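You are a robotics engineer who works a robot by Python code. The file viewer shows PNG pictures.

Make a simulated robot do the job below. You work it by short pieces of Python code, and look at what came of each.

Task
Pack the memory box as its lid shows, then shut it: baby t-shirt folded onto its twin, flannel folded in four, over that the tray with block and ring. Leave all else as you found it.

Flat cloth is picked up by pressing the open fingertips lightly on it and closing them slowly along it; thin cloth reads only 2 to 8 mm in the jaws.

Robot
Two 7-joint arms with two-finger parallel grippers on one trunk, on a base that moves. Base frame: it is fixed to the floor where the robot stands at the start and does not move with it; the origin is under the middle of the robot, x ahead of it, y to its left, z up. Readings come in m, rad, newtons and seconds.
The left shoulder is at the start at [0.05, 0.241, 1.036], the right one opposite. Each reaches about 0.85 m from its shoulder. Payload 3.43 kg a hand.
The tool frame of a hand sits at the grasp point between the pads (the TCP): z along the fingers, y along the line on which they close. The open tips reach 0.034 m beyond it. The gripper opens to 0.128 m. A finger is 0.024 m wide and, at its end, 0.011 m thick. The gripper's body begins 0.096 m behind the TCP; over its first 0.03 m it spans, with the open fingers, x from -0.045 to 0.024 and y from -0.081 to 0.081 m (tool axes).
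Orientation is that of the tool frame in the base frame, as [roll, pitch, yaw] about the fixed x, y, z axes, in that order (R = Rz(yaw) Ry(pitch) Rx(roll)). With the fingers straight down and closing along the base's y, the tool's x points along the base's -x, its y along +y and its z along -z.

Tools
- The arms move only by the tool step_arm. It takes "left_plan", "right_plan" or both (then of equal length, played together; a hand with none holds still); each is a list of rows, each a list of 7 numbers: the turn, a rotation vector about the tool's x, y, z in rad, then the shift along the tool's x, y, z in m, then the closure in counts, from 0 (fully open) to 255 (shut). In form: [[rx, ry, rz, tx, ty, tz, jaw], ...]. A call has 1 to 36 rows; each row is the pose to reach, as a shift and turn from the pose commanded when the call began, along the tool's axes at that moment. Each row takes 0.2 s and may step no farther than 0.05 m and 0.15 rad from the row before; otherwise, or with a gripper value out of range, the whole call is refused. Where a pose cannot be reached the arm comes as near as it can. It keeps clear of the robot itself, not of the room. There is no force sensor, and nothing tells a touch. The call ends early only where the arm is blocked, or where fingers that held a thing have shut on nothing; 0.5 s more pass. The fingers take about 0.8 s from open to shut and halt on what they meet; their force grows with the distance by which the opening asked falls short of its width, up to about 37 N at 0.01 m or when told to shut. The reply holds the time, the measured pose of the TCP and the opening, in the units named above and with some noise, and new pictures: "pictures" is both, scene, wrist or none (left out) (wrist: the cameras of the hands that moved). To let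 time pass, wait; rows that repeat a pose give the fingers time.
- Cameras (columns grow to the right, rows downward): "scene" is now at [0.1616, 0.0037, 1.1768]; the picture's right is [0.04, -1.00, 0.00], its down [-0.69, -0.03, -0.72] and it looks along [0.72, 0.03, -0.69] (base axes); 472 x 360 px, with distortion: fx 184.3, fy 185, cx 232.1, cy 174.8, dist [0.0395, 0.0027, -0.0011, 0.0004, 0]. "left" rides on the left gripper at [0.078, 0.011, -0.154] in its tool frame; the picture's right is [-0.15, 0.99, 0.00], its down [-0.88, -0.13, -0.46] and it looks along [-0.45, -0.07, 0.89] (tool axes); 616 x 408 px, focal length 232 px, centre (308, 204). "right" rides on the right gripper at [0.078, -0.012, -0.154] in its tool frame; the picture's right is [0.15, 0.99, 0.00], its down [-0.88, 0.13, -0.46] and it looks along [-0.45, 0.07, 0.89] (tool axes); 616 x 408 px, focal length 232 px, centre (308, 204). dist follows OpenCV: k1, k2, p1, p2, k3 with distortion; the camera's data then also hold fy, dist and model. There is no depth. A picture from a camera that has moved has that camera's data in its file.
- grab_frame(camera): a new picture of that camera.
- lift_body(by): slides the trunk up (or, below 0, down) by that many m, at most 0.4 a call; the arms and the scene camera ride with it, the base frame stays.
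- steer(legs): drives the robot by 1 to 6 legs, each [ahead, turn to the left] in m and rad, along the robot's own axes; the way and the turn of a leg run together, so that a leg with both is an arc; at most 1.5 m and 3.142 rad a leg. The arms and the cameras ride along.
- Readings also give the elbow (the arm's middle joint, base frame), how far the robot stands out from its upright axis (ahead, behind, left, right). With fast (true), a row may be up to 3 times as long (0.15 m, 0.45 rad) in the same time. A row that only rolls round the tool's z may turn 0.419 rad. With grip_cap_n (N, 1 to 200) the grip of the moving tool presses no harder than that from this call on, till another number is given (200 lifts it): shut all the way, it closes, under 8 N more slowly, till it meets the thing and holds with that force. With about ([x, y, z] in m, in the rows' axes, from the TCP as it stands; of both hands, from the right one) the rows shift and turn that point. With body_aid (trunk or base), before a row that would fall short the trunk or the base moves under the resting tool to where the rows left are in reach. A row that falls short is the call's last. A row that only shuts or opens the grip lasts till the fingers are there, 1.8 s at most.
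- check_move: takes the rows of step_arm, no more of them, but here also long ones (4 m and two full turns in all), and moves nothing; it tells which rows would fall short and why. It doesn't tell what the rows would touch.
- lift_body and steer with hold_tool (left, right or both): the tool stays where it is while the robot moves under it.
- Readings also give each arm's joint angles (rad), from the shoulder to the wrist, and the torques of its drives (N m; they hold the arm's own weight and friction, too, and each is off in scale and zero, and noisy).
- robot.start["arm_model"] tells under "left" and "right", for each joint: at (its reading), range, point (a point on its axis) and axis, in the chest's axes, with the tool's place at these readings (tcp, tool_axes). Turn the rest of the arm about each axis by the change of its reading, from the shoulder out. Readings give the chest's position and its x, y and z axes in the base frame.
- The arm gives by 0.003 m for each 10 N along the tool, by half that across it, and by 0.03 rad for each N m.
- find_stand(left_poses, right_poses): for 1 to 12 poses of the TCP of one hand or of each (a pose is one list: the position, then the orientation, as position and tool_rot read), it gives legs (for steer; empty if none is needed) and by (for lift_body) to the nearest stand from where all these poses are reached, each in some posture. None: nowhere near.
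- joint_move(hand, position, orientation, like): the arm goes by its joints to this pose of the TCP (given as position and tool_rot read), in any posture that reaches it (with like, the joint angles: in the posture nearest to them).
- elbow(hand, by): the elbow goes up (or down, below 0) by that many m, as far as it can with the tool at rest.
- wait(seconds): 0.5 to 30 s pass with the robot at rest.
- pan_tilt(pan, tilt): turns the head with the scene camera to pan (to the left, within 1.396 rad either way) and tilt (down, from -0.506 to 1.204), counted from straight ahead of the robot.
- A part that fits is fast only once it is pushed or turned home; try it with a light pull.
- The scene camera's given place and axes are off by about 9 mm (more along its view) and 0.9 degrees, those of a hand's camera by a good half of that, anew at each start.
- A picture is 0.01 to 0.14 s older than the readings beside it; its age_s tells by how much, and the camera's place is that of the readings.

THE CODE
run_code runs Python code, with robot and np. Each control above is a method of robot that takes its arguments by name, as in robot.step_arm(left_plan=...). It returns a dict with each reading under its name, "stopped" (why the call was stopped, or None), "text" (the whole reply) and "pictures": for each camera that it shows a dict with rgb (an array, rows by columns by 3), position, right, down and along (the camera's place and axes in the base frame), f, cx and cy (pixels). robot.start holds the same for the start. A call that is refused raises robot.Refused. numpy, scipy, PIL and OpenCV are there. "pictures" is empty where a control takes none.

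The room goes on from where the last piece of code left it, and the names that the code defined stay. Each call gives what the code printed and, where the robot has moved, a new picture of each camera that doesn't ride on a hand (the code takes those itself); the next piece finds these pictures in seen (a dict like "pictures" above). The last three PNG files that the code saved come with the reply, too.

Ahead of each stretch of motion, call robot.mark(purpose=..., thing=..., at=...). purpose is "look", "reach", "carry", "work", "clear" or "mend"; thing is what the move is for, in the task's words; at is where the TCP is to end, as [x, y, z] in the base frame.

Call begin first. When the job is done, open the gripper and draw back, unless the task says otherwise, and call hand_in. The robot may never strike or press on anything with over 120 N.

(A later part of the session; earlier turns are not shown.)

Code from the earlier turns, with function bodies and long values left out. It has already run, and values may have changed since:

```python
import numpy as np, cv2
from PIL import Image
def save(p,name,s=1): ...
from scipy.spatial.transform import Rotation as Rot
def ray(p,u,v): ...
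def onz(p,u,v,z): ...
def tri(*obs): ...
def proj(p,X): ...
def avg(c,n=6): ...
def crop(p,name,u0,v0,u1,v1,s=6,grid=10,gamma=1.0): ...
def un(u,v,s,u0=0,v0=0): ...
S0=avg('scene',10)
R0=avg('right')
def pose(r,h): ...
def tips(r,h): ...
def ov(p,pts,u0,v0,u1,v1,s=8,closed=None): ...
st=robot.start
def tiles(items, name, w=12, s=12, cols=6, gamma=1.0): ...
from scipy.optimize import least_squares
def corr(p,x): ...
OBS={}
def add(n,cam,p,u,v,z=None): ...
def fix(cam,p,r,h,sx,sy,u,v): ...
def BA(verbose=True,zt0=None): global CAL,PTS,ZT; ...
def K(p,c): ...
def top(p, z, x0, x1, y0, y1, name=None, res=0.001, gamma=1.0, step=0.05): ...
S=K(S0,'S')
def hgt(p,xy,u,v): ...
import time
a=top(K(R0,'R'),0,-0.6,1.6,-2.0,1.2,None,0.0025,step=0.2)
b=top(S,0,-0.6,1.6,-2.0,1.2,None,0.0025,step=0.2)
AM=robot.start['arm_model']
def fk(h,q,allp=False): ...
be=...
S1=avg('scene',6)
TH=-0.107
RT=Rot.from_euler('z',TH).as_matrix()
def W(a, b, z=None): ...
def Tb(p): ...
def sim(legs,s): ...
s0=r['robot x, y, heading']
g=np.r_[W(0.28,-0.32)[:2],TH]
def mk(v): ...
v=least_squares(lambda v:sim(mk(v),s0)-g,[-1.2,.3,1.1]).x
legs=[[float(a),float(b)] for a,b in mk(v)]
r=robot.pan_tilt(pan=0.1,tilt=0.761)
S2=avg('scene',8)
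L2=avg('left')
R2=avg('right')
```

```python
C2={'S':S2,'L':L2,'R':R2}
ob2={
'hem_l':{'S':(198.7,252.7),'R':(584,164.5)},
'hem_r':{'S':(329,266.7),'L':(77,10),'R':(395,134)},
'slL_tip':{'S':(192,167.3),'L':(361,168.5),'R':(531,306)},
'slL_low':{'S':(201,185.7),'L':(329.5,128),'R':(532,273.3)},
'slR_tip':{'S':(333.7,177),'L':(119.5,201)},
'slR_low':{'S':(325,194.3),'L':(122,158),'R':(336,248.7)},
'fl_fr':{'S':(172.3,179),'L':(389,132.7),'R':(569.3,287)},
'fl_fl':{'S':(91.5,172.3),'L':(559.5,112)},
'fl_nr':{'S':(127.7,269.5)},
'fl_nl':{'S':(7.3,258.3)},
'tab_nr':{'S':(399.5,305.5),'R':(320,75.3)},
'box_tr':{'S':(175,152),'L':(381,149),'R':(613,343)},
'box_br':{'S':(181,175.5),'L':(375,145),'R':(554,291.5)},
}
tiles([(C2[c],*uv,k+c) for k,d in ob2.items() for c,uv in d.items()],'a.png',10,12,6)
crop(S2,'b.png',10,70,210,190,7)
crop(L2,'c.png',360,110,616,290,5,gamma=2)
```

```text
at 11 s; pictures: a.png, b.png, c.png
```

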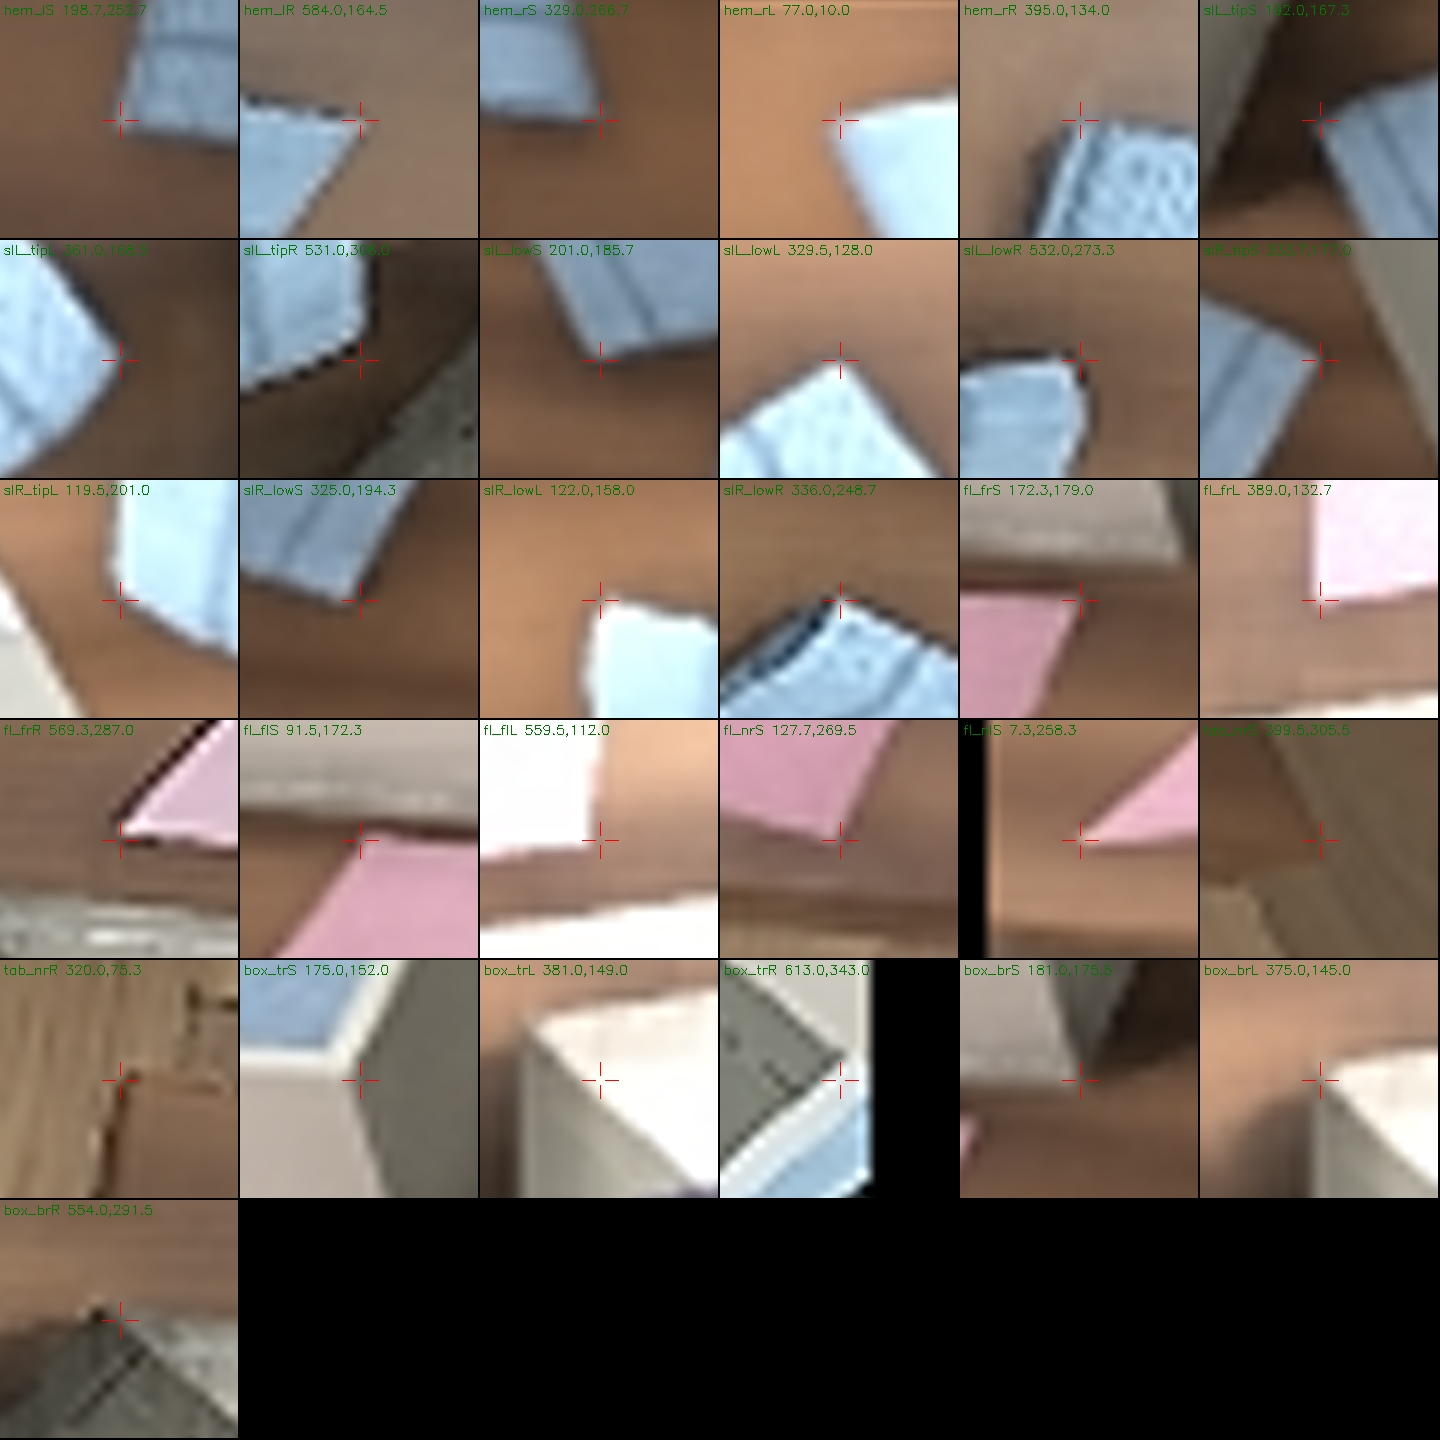

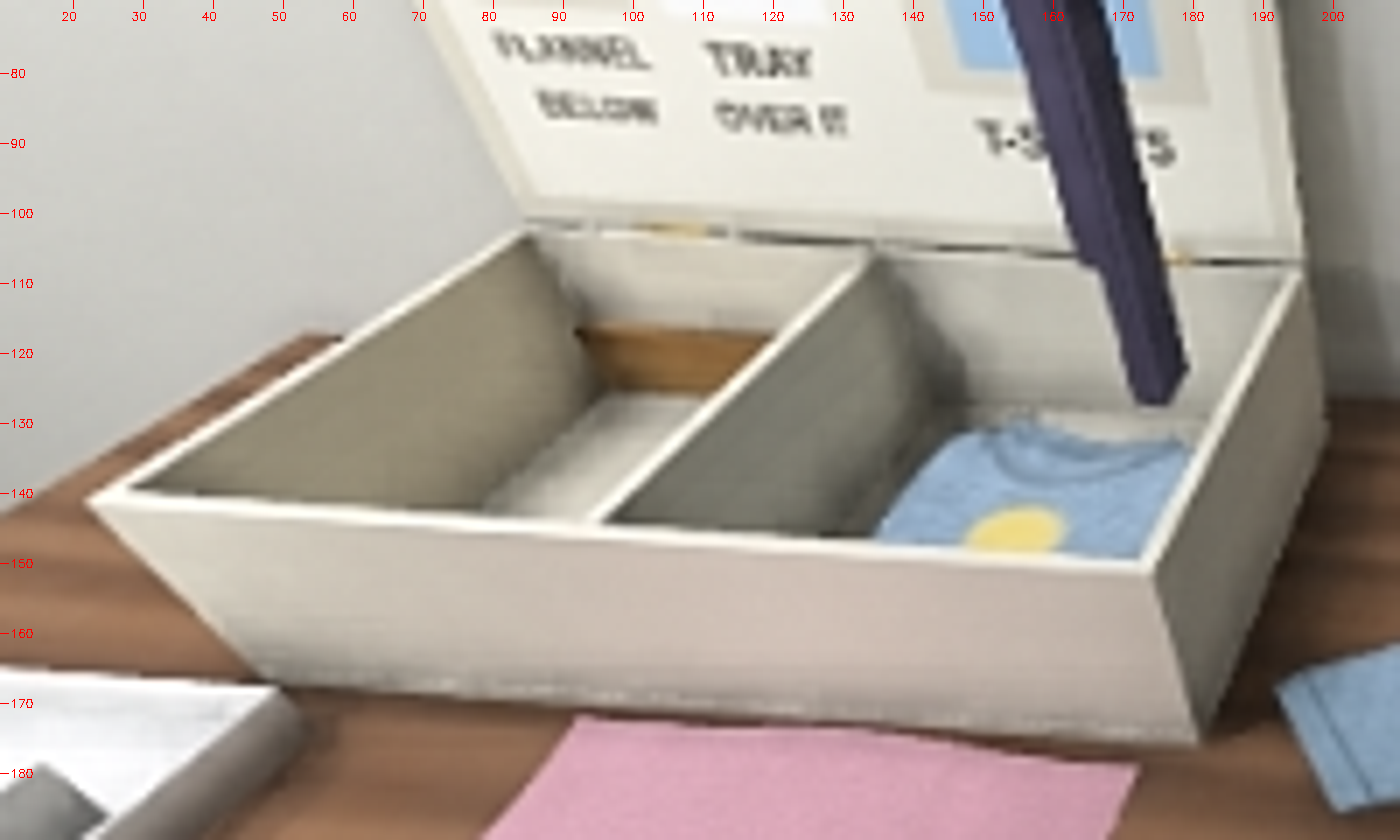

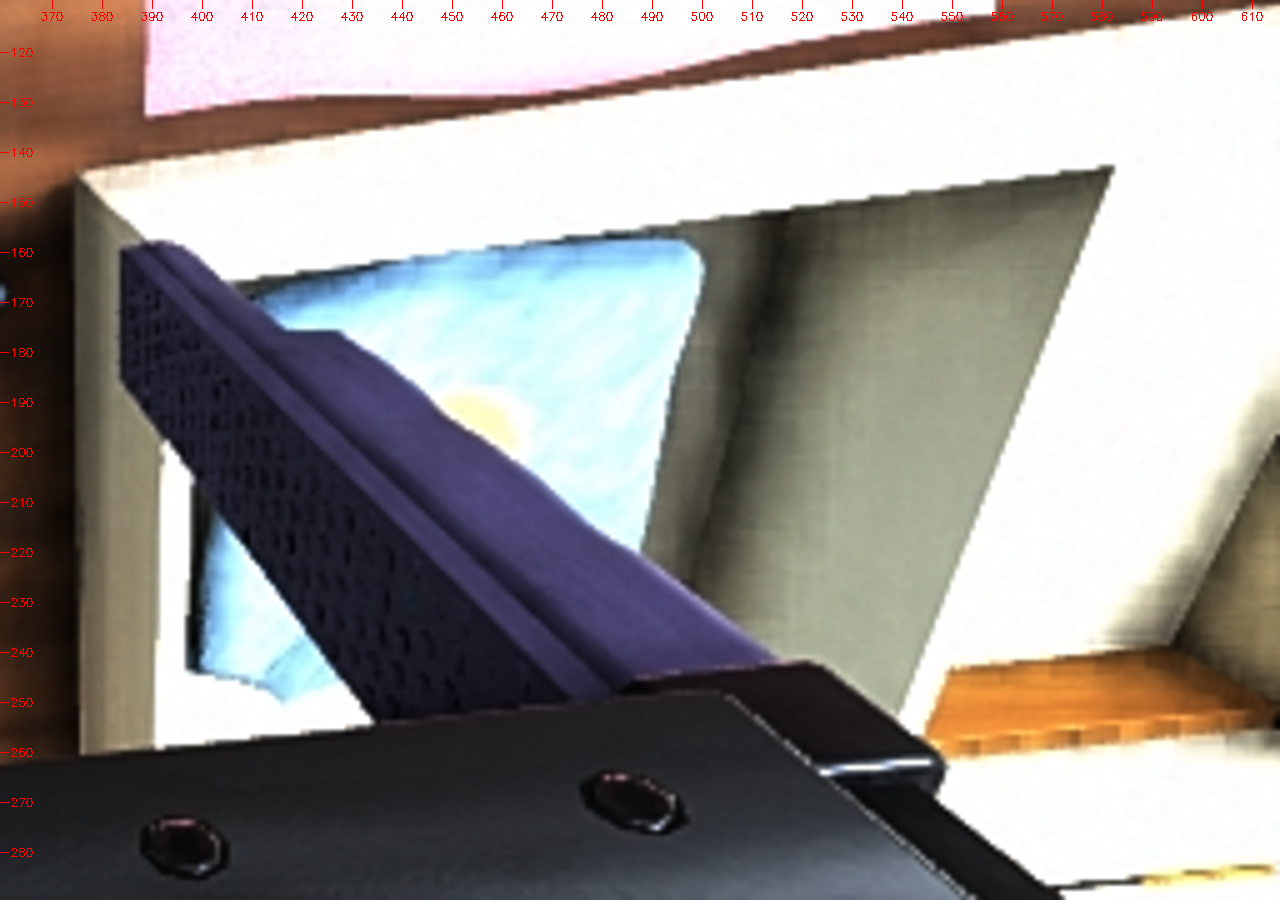

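```python
ob2={
'hem_l':({'S':(198.7,253.3),'R':(584.2,164.6)},0.003),
'hem_r':({'S':(329,266.7),'L':(76.6,10),'R':(395,134)},0.003),
'slL_tip':({'S':(191.8,167.3),'L':(361,168.5),'R':(531.3,304.8)},None),
'slL_low':({'S':(200.8,185.6),'L':(329.5,128),'R':(532,273.1)},None),
'slR_tip':({'S':(333.7,177),'L':(119.3,201)},None),
'slR_low':({'S':(324.3,194.5),'L':(122,158),'R':(336,248.7)},None),
'fl_fr':({'S':(172.3,178.6),'L':(388.6,132.9),'R':(569.0,286.6)},0.002),
'fl_fl':({'S':(91.8,171.8),'L':(558.6,112.3)},0.002),
'fl_nr':({'S':(127.5,269.8)},0.002),
'fl_nl':({'S':(7.2,258.5)},0.002),
'tab_nr':({'S':(399.5,305.5),'R':(320.5,75.3)},0.0),
'box_tr':({'S':(174.0,151.3),'R':(613,341.3)},None),
'box_br':({'S':(181,176),'L':(374.8,144.3),'R':(554,291)},0.0),
'div_fr':({'S':(95.7,144.3),'L':(582,142.8)},None),
}
for n,(d,z) in ob2.items():
    for c,uv in d.items(): add(n,c,C2[c],*uv,z)
add('box_tr','S',S0,296,110);add('box_br','S',S0,290.4,133.2)
add('box_tl','S',S0,182.3,103);add('box_tl','S',S2,21.7,141)
add('box_bkr','S',S0,291.5,83.5);add('box_bkr','S',S2,195.7,108)
add('box_bkl','S',S0,200,79.5);add('box_bkl','S',S2,84.5,102.3)
add('lid_r','S',S0,307.7,1.8)
OBS.pop('lid_r')
BA()
for n,p in PTS.items():print(n,Tb(p),p[2]-ZT)
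def ttop(p,z,a0,a1,b0,b1,name=None,res=0.001,gamma=1.0,step=0.05):
    q=dict(p)
    for k in('position','right','down','along'):q[k]=Tb(p[k])
    return top(q,z,a0,a1,b0,b1,name,res,gamma,step)
ttop(K(S2,'S'),ZT+.003,0.48,1.12,-0.62,0.35,'a.png',0.0007)
ttop(K(L2,'L'),ZT+.003,0.48,1.12,-0.62,0.35,'b.png',0.0007,gamma=2)
ttop(K(R2,'R'),ZT+.003,0.48,1.12,-0.62,0.35,'c.png',0.0007)
```

```text
f1 S [0.8427 0.1479]
f4 R [-0.4583 -1.0862]
{'S': array([-0.0043,  0.006 , -0.015 , -0.0287,  0.0018,  0.0055]), 'L': array([ 0.001 ,  0.0008,  0.0039, -0.0026, -0.0027, -0.0055]), 'R': array([-0.0027, -0.0014, -0.0055,  0.0113,  0.0042, -0.0023])} [0.7784 0.0113 0.034 ] sd zt 0.0008600751006449979 cost 32.50046327670548
fl_nl [0.5355 0.1647 0.7804] 0.0020040297643160176
fl_nr [ 0.5315 -0.0845  0.7803] 0.0019027290949394926
tab_nl [0.5228 0.5209 0.7782] -0.00018553418252897913
hem_l [ 0.5753 -0.2191  0.7802] 0.00175393455556494
hem_r [ 0.5751 -0.4877  0.7819] 0.0034519755614966785
leg_l [0.5671 0.482  0.    ] -0.7783656816680655
cab [ 0.2575  0.7971 -0.    ] -0.7784264631550687
f1 [ 0.338   0.4402 -0.0001] -0.7784808850178205
f2 [0.3368 0.3033 0.0001] -0.7783011447300101
f3 [ 0.4569 -0.4033 -0.0001] -0.7785416776819539
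f4 [ 0.4598 -0.5362  0.0002] -0.778150794235505
f5 [ 0.5139 -0.6817 -0.0001] -0.7785134394492514
slL_tip [ 0.8349 -0.1375  0.7835] 0.0051166369585132765
slL_low [ 0.7624 -0.1829  0.7845] 0.006068316012515673
slR_tip [ 0.8372 -0.5721  0.7808] 0.0024384129050865067
slR_low [ 0.7628 -0.525   0.7838] 0.005371863603593097
fl_fr [ 0.7841 -0.0919  0.7801] 0.0016990939411800632
fl_fl [0.7886 0.1598 0.7805] 0.002093287148443479
tab_nr [ 0.5258 -0.5925  0.7784] -3.079409081774287e-05
box_tr [ 0.8003 -0.1125  0.8727] 0.0942878292826872
box_br [ 0.7985 -0.1129  0.7798] 0.001369129759632104
div_fr [0.8057 0.1069 0.8749] 0.09653923640761841
box_tl [0.8011 0.3086 0.8721] 0.09374452693989066
box_bkr [ 1.0468 -0.1142  0.8758] 0.09743976611032701
box_bkl [1.0531 0.3067 0.871 ] 0.0926387006120436
at 11 s; pictures: a.png, b.png, c.png
```

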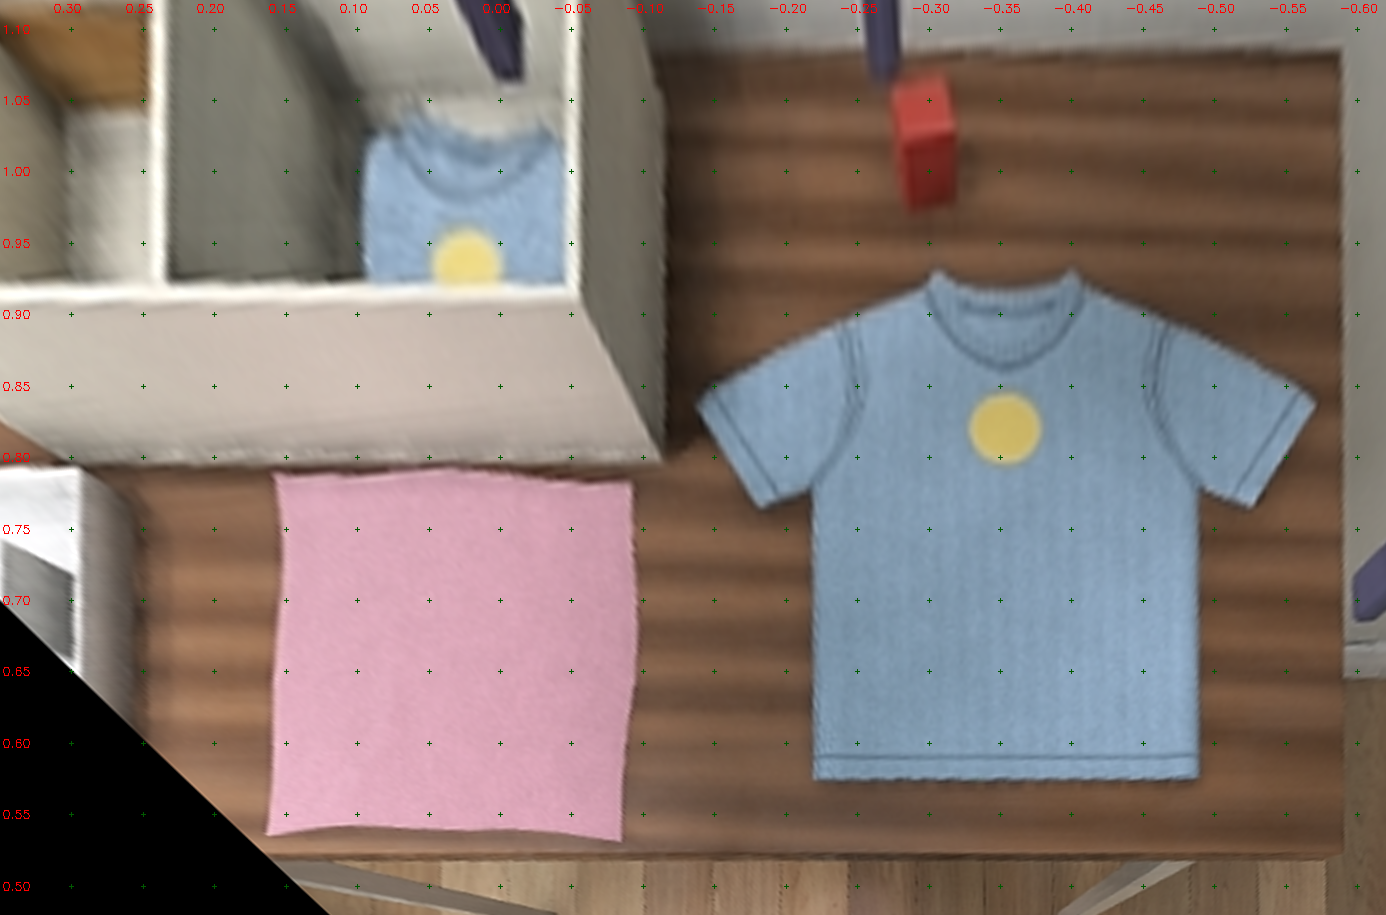

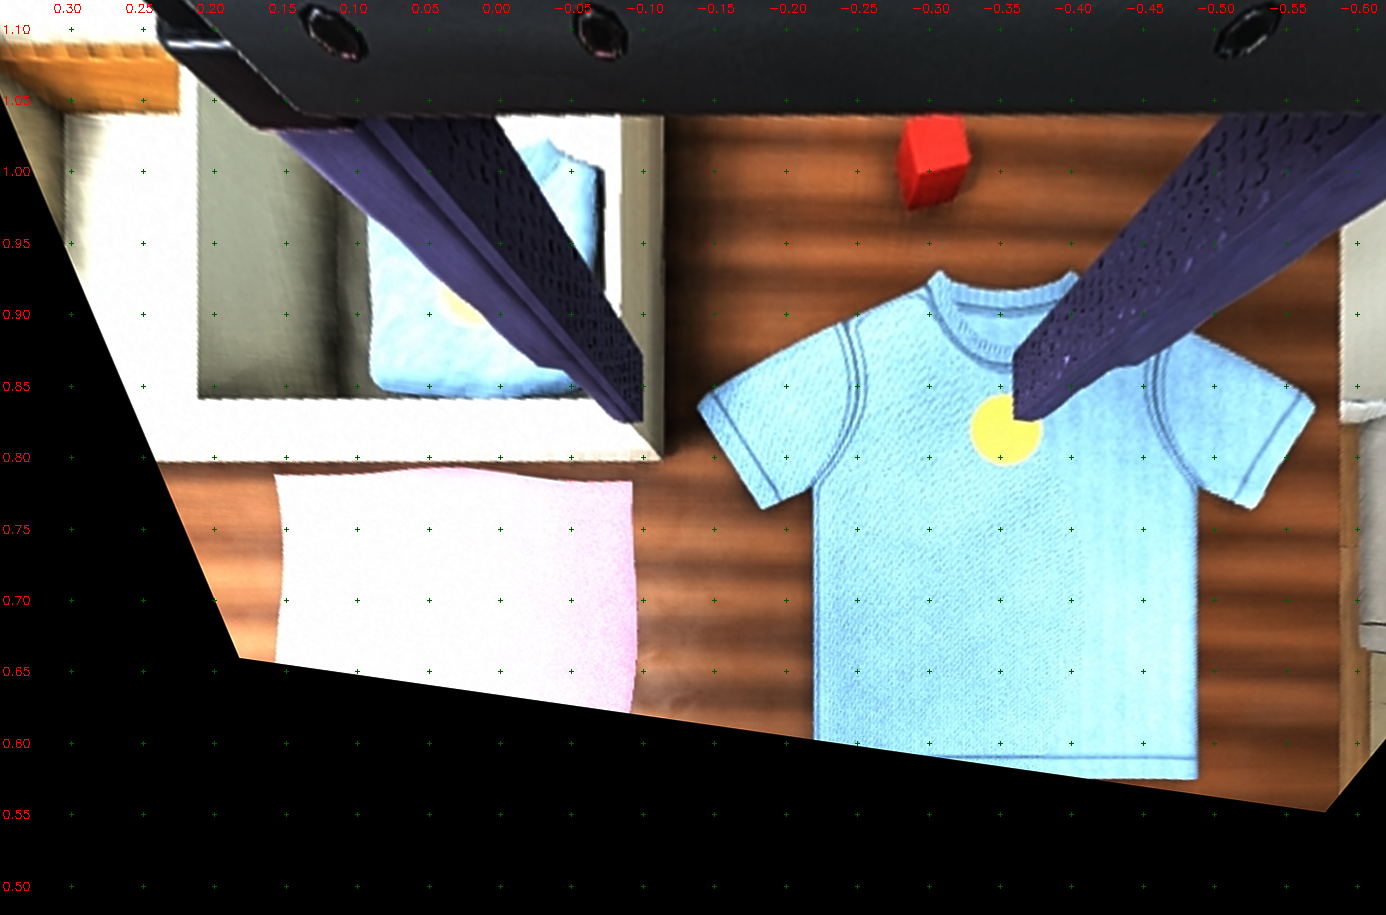

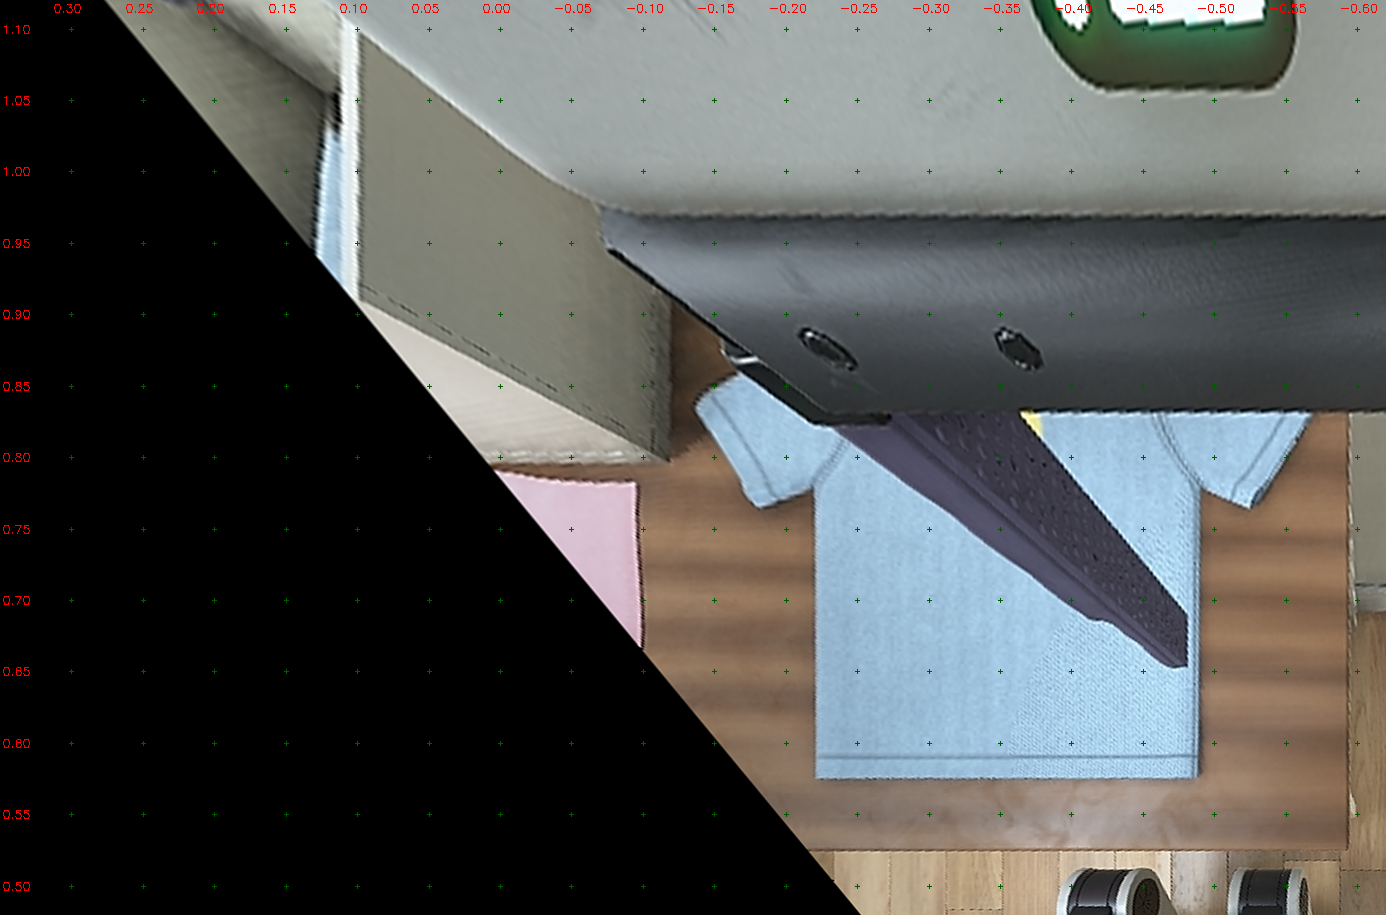

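```python
crop(R2,'a.png',295,120,455,290,7,0)
crop(L2,'b.png',200,110,370,280,7,0,gamma=3)
crop(S2,'c.png',180,120,340,280,7,0)
```

```text
at 11 s; pictures: a.png, b.png, c.png
```

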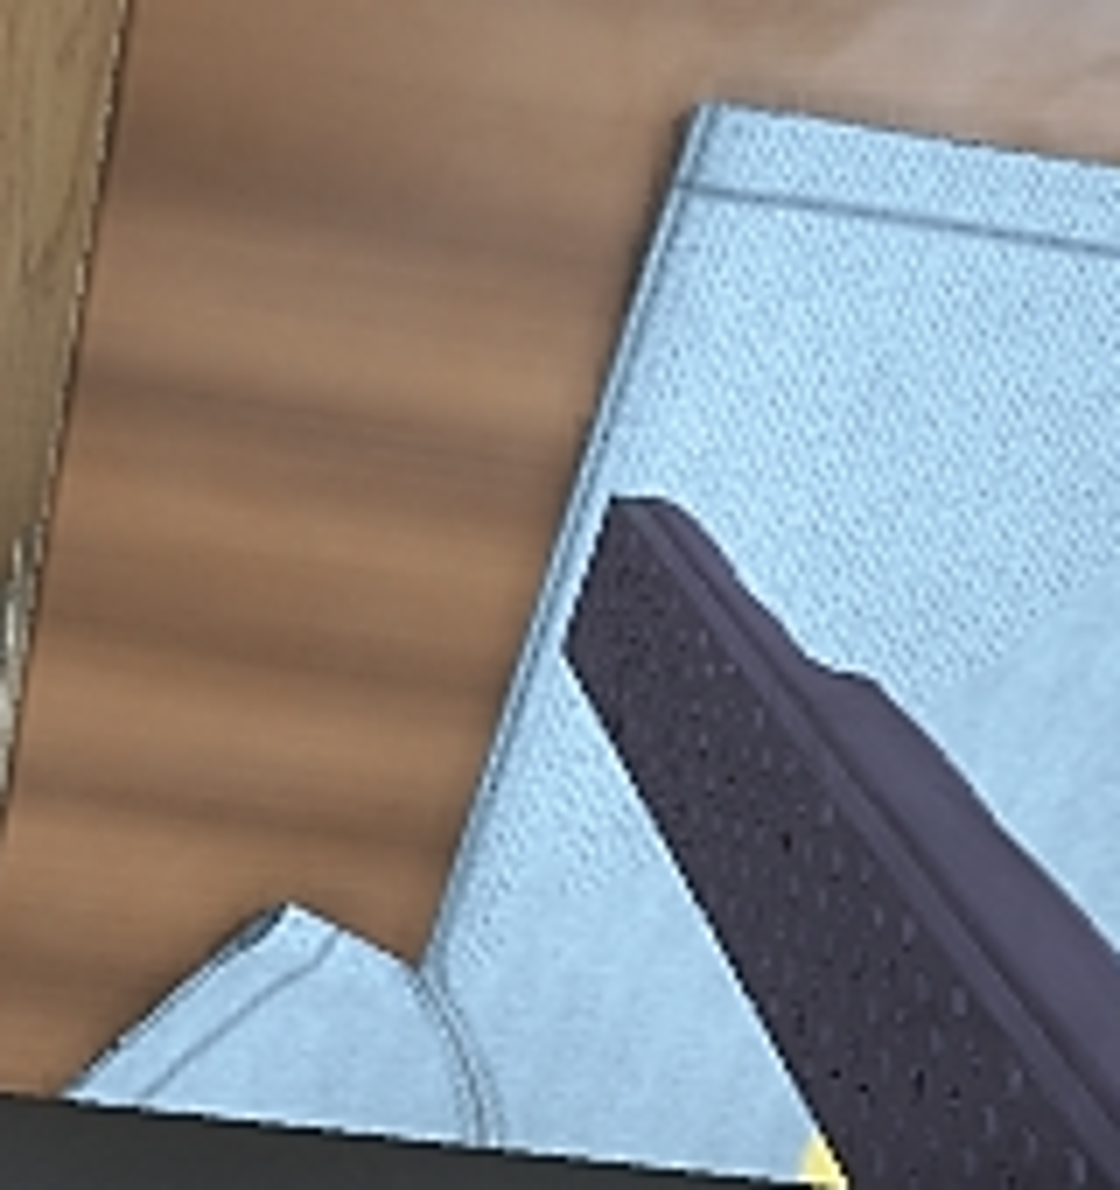

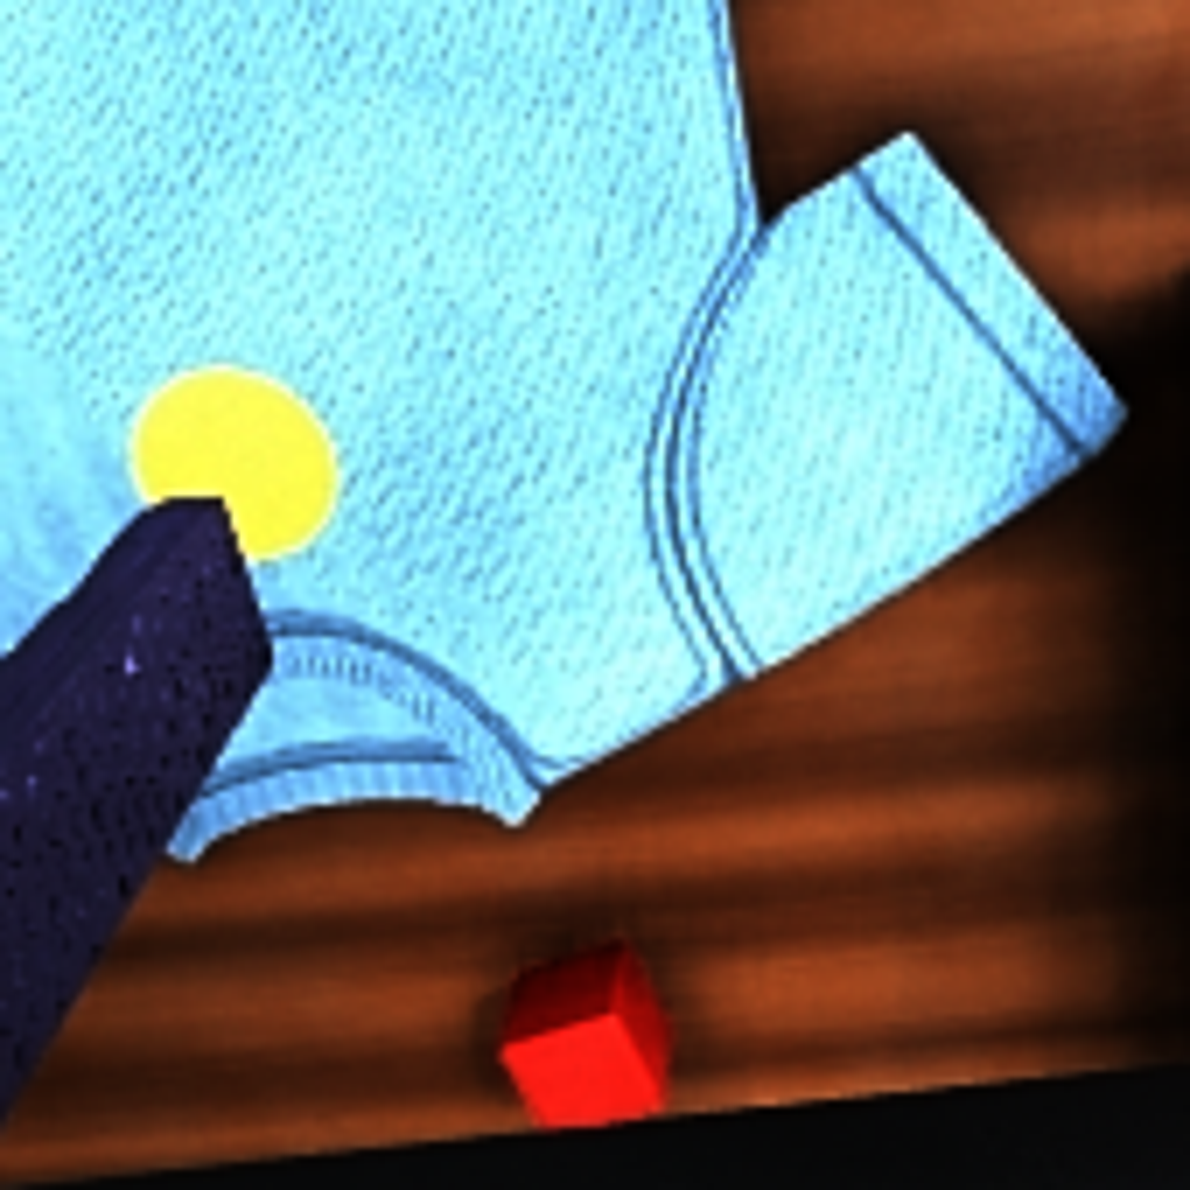

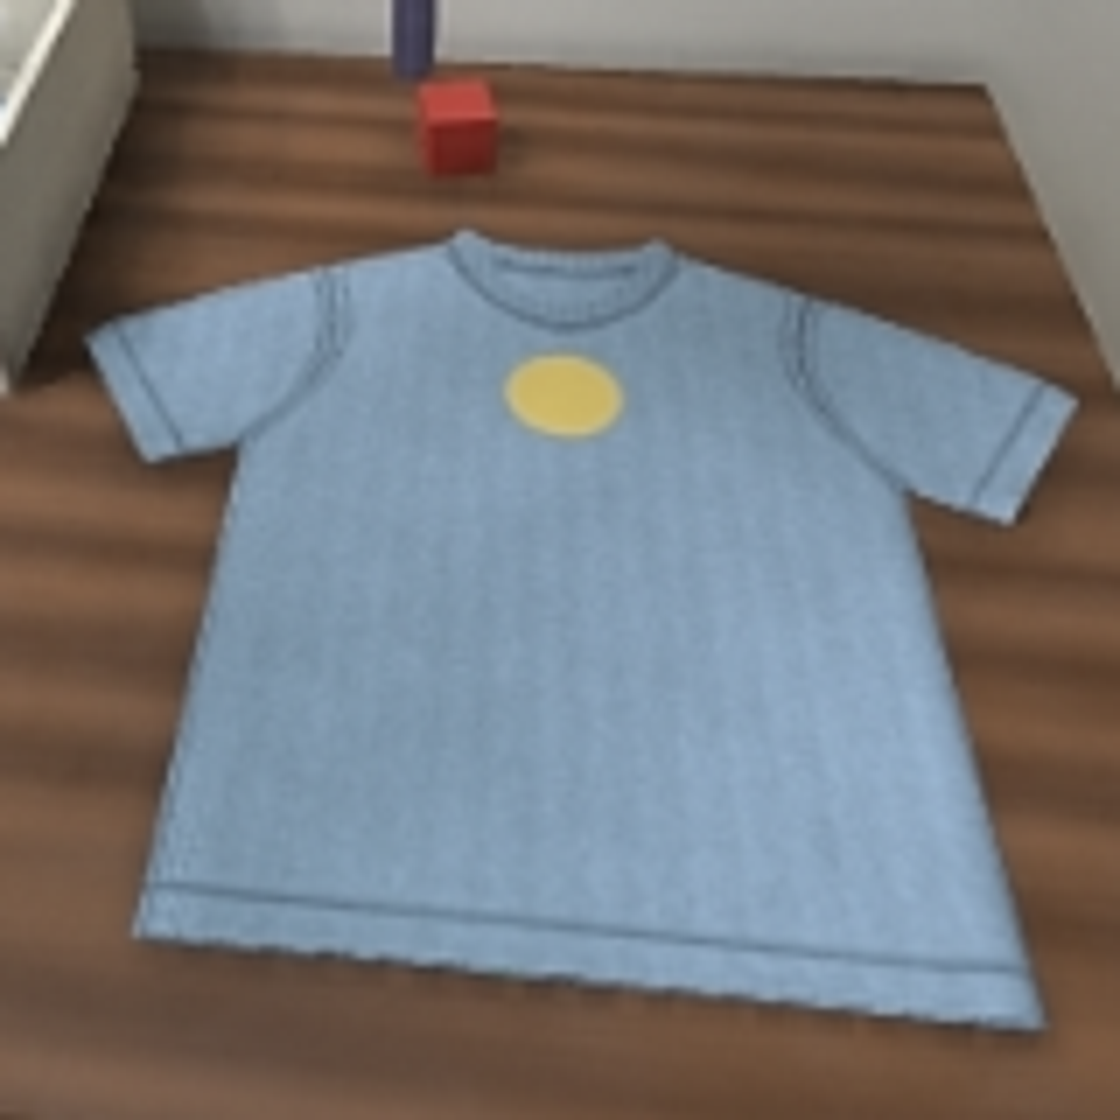

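```python
LAST=r
RD=np.diag([-1.,1,-1])
def ori(yaw=0,pa=0,pb=0):
    """fingers down in table frame; yaw (deg, left +); pa: fingers lean to point along +a (deg); pb: along +b"""
    v=np.radians([pb,-pa,0.])
    return RT@Rot.from_rotvec(v).as_matrix()@Rot.from_euler('z',yaw,degrees=True).as_matrix()@RD
def tipP(a,b,h,R): # TCP for fingertip centre at height h over the table
    return W(a,b,ZT+h)-R[:,2]*0.034
def chest(r=None):
    r=r or LAST
    return np.array(r['chest position']),np.array(r['chest axes']).T
def stand(a,b,hd,z=1.0359):
    return W(a,b,z),Rot.from_euler('z',TH+hd).as_matrix()
def ik(h,p,R,q0,ch=None,w=0.02):
    c,A=ch or chest();pl=A.T@(p-c);Rl=A.T@R
    rg=np.array(AM[h]['range']);lo,hi=rg[:,0]+.02,rg[:,1]-.02
    q=np.clip(np.array(q0,float),lo,hi)
    for it in range(150):
        pp,RR,pts,ax=fk(h,q,True)
        e=np.r_[pl-pp,.3*Rot.from_matrix(Rl@RR.T).as_rotvec()]
        if np.linalg.norm(e)<2e-4:break
        J=np.vstack([np.cross(ax,pp-pts).T,.3*ax.T])
        free=np.ones(7,bool)
        for k in range(3):
            Jf=J*free;dq=Jf.T@np.linalg.solve(Jf@Jf.T+w*w*np.eye(6),e)
            bad=((q<=lo+1e-6)&(dq<0))|((q>=hi-1e-6)&(dq>0))
            if not bad.any():break
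            free&=~bad
        q=np.clip(q+dq*min(1,.2/np.abs(dq).max()),lo,hi)
    return q,np.linalg.norm(e)
def arm_pts(h,q,ch=None):
    c,A=ch or chest();pp,RR,pts,ax=fk(h,q,True)
    return Tb((pts[[1,3,5]]@A.T+c)),Tb(A@pp+c),RT.T@A@RR
def eul(R): return [float(x) for x in Rot.from_matrix(R).as_euler('xyz')]
qR=np.array(LAST['right_joint angles']);qf=qR.copy();qf[4]+=np.pi;qf[5]*=-1;qf[6]+=np.pi
print(qf)
for a,b,hh in[(0.70,-0.50,0.14),(0.78,-0.48,0.12),(0.87,-0.455,0.08)]:
    R=ori(80);q,e=ik('right',tipP(a,b,hh,R),R,qf);print(q,e)
    for t in np.linspace(0,1,9):
        P_,tc,RR=arm_pts('right',qR+(q-qR)*t);print('   ',tc,tc+RR[:,2]*.034)
print(robot.find_stand(right_poses=[list(tipP(0.87,-0.455,0,ori(80)))+eul(ori(80))],left_poses=[list(tipP(0.87,-0.255,0,ori(-80)))+eul(ori(-80))]))
```

```text
[ 2.143   1.136  -1.759   2.154   1.9516 -1.716   1.0226]
[ 1.9986  0.7362 -1.6227  1.8093  1.9362 -1.7231 -0.3006] 6.936962504549173e-06
    [ 0.6231 -0.5907  0.9283] [ 0.6232 -0.5907  0.8943]
    [ 0.6092 -0.4557  0.9705] [ 0.6057 -0.4375  0.9419]
    [ 0.623  -0.3609  1.0685] [ 0.6199 -0.3306  1.0536]
    [ 0.6854 -0.3273  1.1685] [ 0.6899 -0.2937  1.1674]
    [ 0.7799 -0.3469  1.2129] [ 0.7965 -0.3176  1.2177]
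    [ 0.8595 -0.3925  1.1764] [ 0.8862 -0.3715  1.1755]
    [ 0.8765 -0.4371  1.0826] [ 0.9043 -0.4243  1.0679]
    [ 0.8139 -0.4703  0.9894] [ 0.8315 -0.4641  0.961 ]
    [ 0.7    -0.5     0.9524] [ 0.7    -0.5     0.9184]
[ 1.9186  0.5494 -1.6662  1.4677  1.8565 -1.6879 -0.4727] 1.2868442070040279e-05
    [ 0.6231 -0.5907  0.9283] [ 0.6232 -0.5907  0.8943]
    [ 0.6225 -0.4563  0.97  ] [ 0.6192 -0.4383  0.9413]
    [ 0.6532 -0.3603  1.0658] [ 0.6511 -0.3301  1.0505]
    [ 0.7319 -0.3266  1.1631] [ 0.7381 -0.2932  1.1615]
    [ 0.8386 -0.3497  1.2053] [ 0.8572 -0.3216  1.2096]
    [ 0.9261 -0.4012  1.1673] [ 0.9545 -0.3826  1.1661]
    [ 0.9487 -0.448   1.0716] [ 0.9778 -0.4385  1.0567]
    [ 0.8911 -0.4723  0.9747] [ 0.9093 -0.4687  0.9463]
    [ 0.78   -0.48    0.9324] [ 0.78   -0.48    0.8984]
[ 1.8031  0.2707 -1.7116  0.942   1.7969 -1.6398 -0.7302] 0.00013630243505823898
    [ 0.6231 -0.5907  0.9283] [ 0.6232 -0.5907  0.8943]
    [ 0.6417 -0.4565  0.9705] [ 0.6387 -0.4385  0.9418]
    [ 0.6971 -0.3594  1.064 ] [ 0.6965 -0.3292  1.0484]
    [ 0.7989 -0.3273  1.1565] [ 0.8078 -0.2945  1.1543]
    [ 0.9206 -0.3574  1.1931] [ 0.9422 -0.3314  1.1967]
    [ 1.0138 -0.4181  1.1496] [ 1.0445 -0.4036  1.1478]
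    [ 1.0369 -0.4676  1.0482] [ 1.067  -0.4631  1.0331]
    [ 0.9797 -0.4788  0.9441] [ 0.9983 -0.479   0.9156]
    [ 0.8699 -0.455   0.8924] [ 0.8699 -0.455   0.8584]
{'stopped': None, 'text': 'legs: [[0.075, 0.0]]\nby: 0.0', 'legs': [[0.075, 0.0]], 'by': 0.0, 'pictures': {}}
at 11 s; pictures: scene
```

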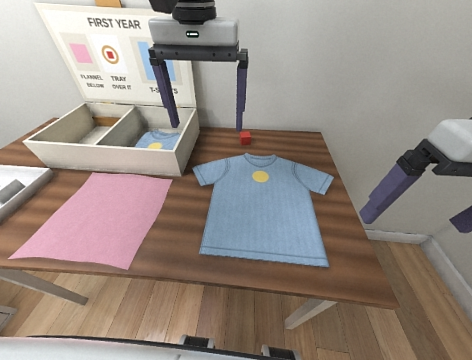

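```python
from scipy.interpolate import PchipInterpolator
CMD={};JAW={'left':0,'right':0}
def sync(r=None):
    r=r or LAST
    for h in('left','right'):CMD[h]=pose(r,h)
sync()
def cnt(g): return int(np.clip(round(255*(1-g/0.128)),0,255))
def state(h):
    """commanded state as (a,b,h,yaw,pa,pb) of the fingertip centre"""
    p,R=CMD[h];t=Tb(p+R[:,2]*.034);M=RT.T@R@RD.T;z=M[:,2]
    ax=np.cross([0,0,1],z);n=np.linalg.norm(ax);v=ax/n*np.arcsin(min(n,1)) if n>1e-9 else np.zeros(3)
    if z[2]<0: v=ax/n*(np.pi-np.arcsin(min(n,1)))
    Y=Rot.from_rotvec(-v).as_matrix()@M;yaw=np.degrees(np.arctan2(Y[1,0],Y[0,0]))
    yaw+=360*round((YAW[h]-yaw)/360)
    return np.array([t[0],t[1],t[2]-ZT,yaw,-np.degrees(v[1]),np.degrees(v[0])])
YAW={'left':0,'right':0}
def s2p(s):
    R=ori(*s[3:6]);return tipP(s[0],s[1],s[2],R),R
def path(ways,vmax=0.035,wmax=0.13,start=None,ease=True,nmin=2):
    """ways: {hand:[(a,b,h,yaw,pa,pb[,gap]),..]} equal length; smooth spline, returns {hand: array n x 7}"""
    KN={}
    for h,w in ways.items():
        g=0.128*(1-JAW[h]/255) if start is None else start[h][6]
        k=[np.r_[state(h),g] if start is None else np.array(start[h])]
        for x in w:
            x=list(x)
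            k.append(np.array(x+[k[-1][6]] if len(x)==6 else x,float))
        KN[h]=np.array(k)
    def cost(A):
        d=np.diff(A,axis=0);Ps=np.array([s2p(s)[0] for s in A])
        return np.maximum.reduce([np.linalg.norm(np.diff(Ps,axis=0),axis=1)/vmax,np.linalg.norm(d[:,:3],axis=1)/vmax,np.radians(np.linalg.norm(d[:,3:6],axis=1))/wmax,np.abs(d[:,6])/0.025])
    c=np.maximum(np.max([cost(k) for k in KN.values()],0),1e-3);t=np.r_[0,np.cumsum(c)]
    F={h:PchipInterpolator(t,k,axis=0) for h,k in KN.items()}
    tt=np.linspace(0,t[-1],150);c=np.maximum(np.max([cost(f(tt)) for f in F.values()],0),1e-6);s=np.r_[0,np.cumsum(c)]
    n=max(nmin,int(np.ceil(s[-1]+(1.6 if ease else 0))))
    v=np.ones(n)
    if ease and n>=4: v[0]=v[-1]=.4;v[1]=v[-2]=.8
    u=np.cumsum(v)/v.sum()*s[-1]
    return {h:f(np.interp(u,s,tt)) for h,f in F.items()}
def cat(*ps): return {h:np.vstack([p[h] for p in ps]) for h in ps[0]}
def endof(p): return {h:p[h][-1] for h in p}
def rows(h,A):
    p0,R0=CMD[h];out=[]
    for s in A:
        p,R=s2p(s)
        out.append([float(x) for x in np.r_[Rot.from_matrix(R0.T@R).as_rotvec(),R0.T@(p-p0)]]+[cnt(s[6])])
    return out
def chk(P,every=1):
    kw={}
    for h,A in P.items():
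        idx=sorted(set(list(range(every-1,len(A),every))+[len(A)-1]));kw[h+'_plan']=rows(h,A[idx])
    t=robot.check_move(**kw)['text'];print(t);return t
def report(hs=('left','right')):
    for h in hs:
        p,R=pose(LAST,h);t=Tb(p+R[:,2]*.034);t[2]-=ZT
        print(h,'tip',t,'err',Tb(p-CMD[h][0]),'rot',round(float(Rot.from_matrix(R@CMD[h][1].T).magnitude()),3),'gap',LAST[h+'_finger_gap'],'q',LAST[h+'_joint angles'],'tq',LAST[h+'_joint torques'][:4],'elb',Tb(LAST[h+'_elbow']))
def run(P,quiet=False,**kw):
    global LAST
    n=len(next(iter(P.values())));k=int(np.ceil(n/36));m=int(np.ceil(n/k))
    for i in range(0,n,m):
        t0=time.time()
        LAST=robot.step_arm(**{h+'_plan':rows(h,A[i:i+m]) for h,A in P.items()},**kw)
        for h,A in P.items():
            s=A[i:i+m][-1];CMD[h]=s2p(s);JAW[h]=cnt(s[6]);YAW[h]=s[3]
        if LAST['stopped']:
            print('STOPPED',LAST['stopped'],LAST['text']);report(P);return False
    if not quiet:
        extra=[l for l in LAST['text'].split('\n') if l.split(':')[0] not in LAST]
        print('t',LAST['time_s'],'rows',n,'wall',round(time.time()-t0,1),'chest z',LAST['chest position'][2],extra);report(P)
    return True
BC=-0.3537
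print(state('left'),state('right'))
Pa=path({'left':[(0.86,BC+.10,0.07,-85,0,0,.045),(0.871,BC+.10,0.02,-90,0,0,.045)],'right':[(0.85,BC-.11,0.07,-85,0,0,.045),(0.871,BC-.10,0.02,-90,0,0,.045)]},vmax=.04,wmax=.14)
print(len(Pa['left']));chk(Pa)
Pf=path({h:[(0.871,BC+s*.1,0.0,-90,0,0),(0.89,BC+s*.1,0.15,-90,12,0),(0.93,BC+s*.1,0.30,-90,30,0),(0.78,BC+s*.1,0.15,-90,20,0),(0.615,BC+s*.1,0.01,-90,5,0)] for h,s in(('left',1),('right',-1))},start=endof(Pa))
chk(cat(Pa,Pf),2)
```

```text
[ 0.7732 -0.2172  0.1923  0.138  -0.1144 -0.0915] [ 0.6232 -0.5909  0.1158  0.138   0.1145  0.0236]
14
every row is in reach
every row is in reach
at 11 s; pictures: scene
```

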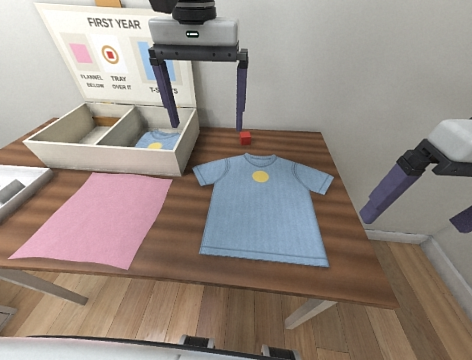

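```python
robot.mark(purpose="reach",thing="baby t-shirt (shoulders)",at=list(W(0.871,BC+.1,ZT+.034)))
run(Pa)
def looks(cs=('scene','left','right'),n=4):
    global Sx,Lx,Rx,Sr,Lr,Rr
    if 'scene' in cs: Sr=avg('scene',n);Sx=K(Sr,'S')
    if 'left' in cs: Lr=avg('left',2);Lx=K(Lr,'L')
    if 'right' in cs: Rr=avg('right',2);Rx=K(Rr,'R')
def gam(p,g): return (255*(p['rgb']/255.)**g).astype(np.uint8)
def show(box=(100,0,420,300)):
    looks()
    crop(Sx,'a.png',*box,4,0);save(gam(Lx,2),'b.png',2);save(Rx,'c.png',2)
show()
```

```text
t 14.3 rows 14 wall 1.9 chest z 1.0356 []
left tip [ 0.8714 -0.2543  0.0196] err [ 0.0004 -0.0007 -0.0004] rot 0.005 gap 0.0458 q [1.712, 0.084, -1.768, 0.827, 1.794, -1.532, -0.852] tq [16.35, 0.9, 4.72, -1.27] elb [ 0.6333 -0.0718  1.075 ]
right tip [ 0.871  -0.4536  0.0191] err [ 0.      0.0001 -0.0009] rot 0.003 gap 0.046 q [1.794, 0.26, -1.927, 0.979, -1.225, 1.456, -0.909] tq [17.98, -0.11, 4.62, -2.78] elb [ 0.625  -0.6218  1.096 ]
at 14 s; pictures: scene, a.png, b.png, c.png
```

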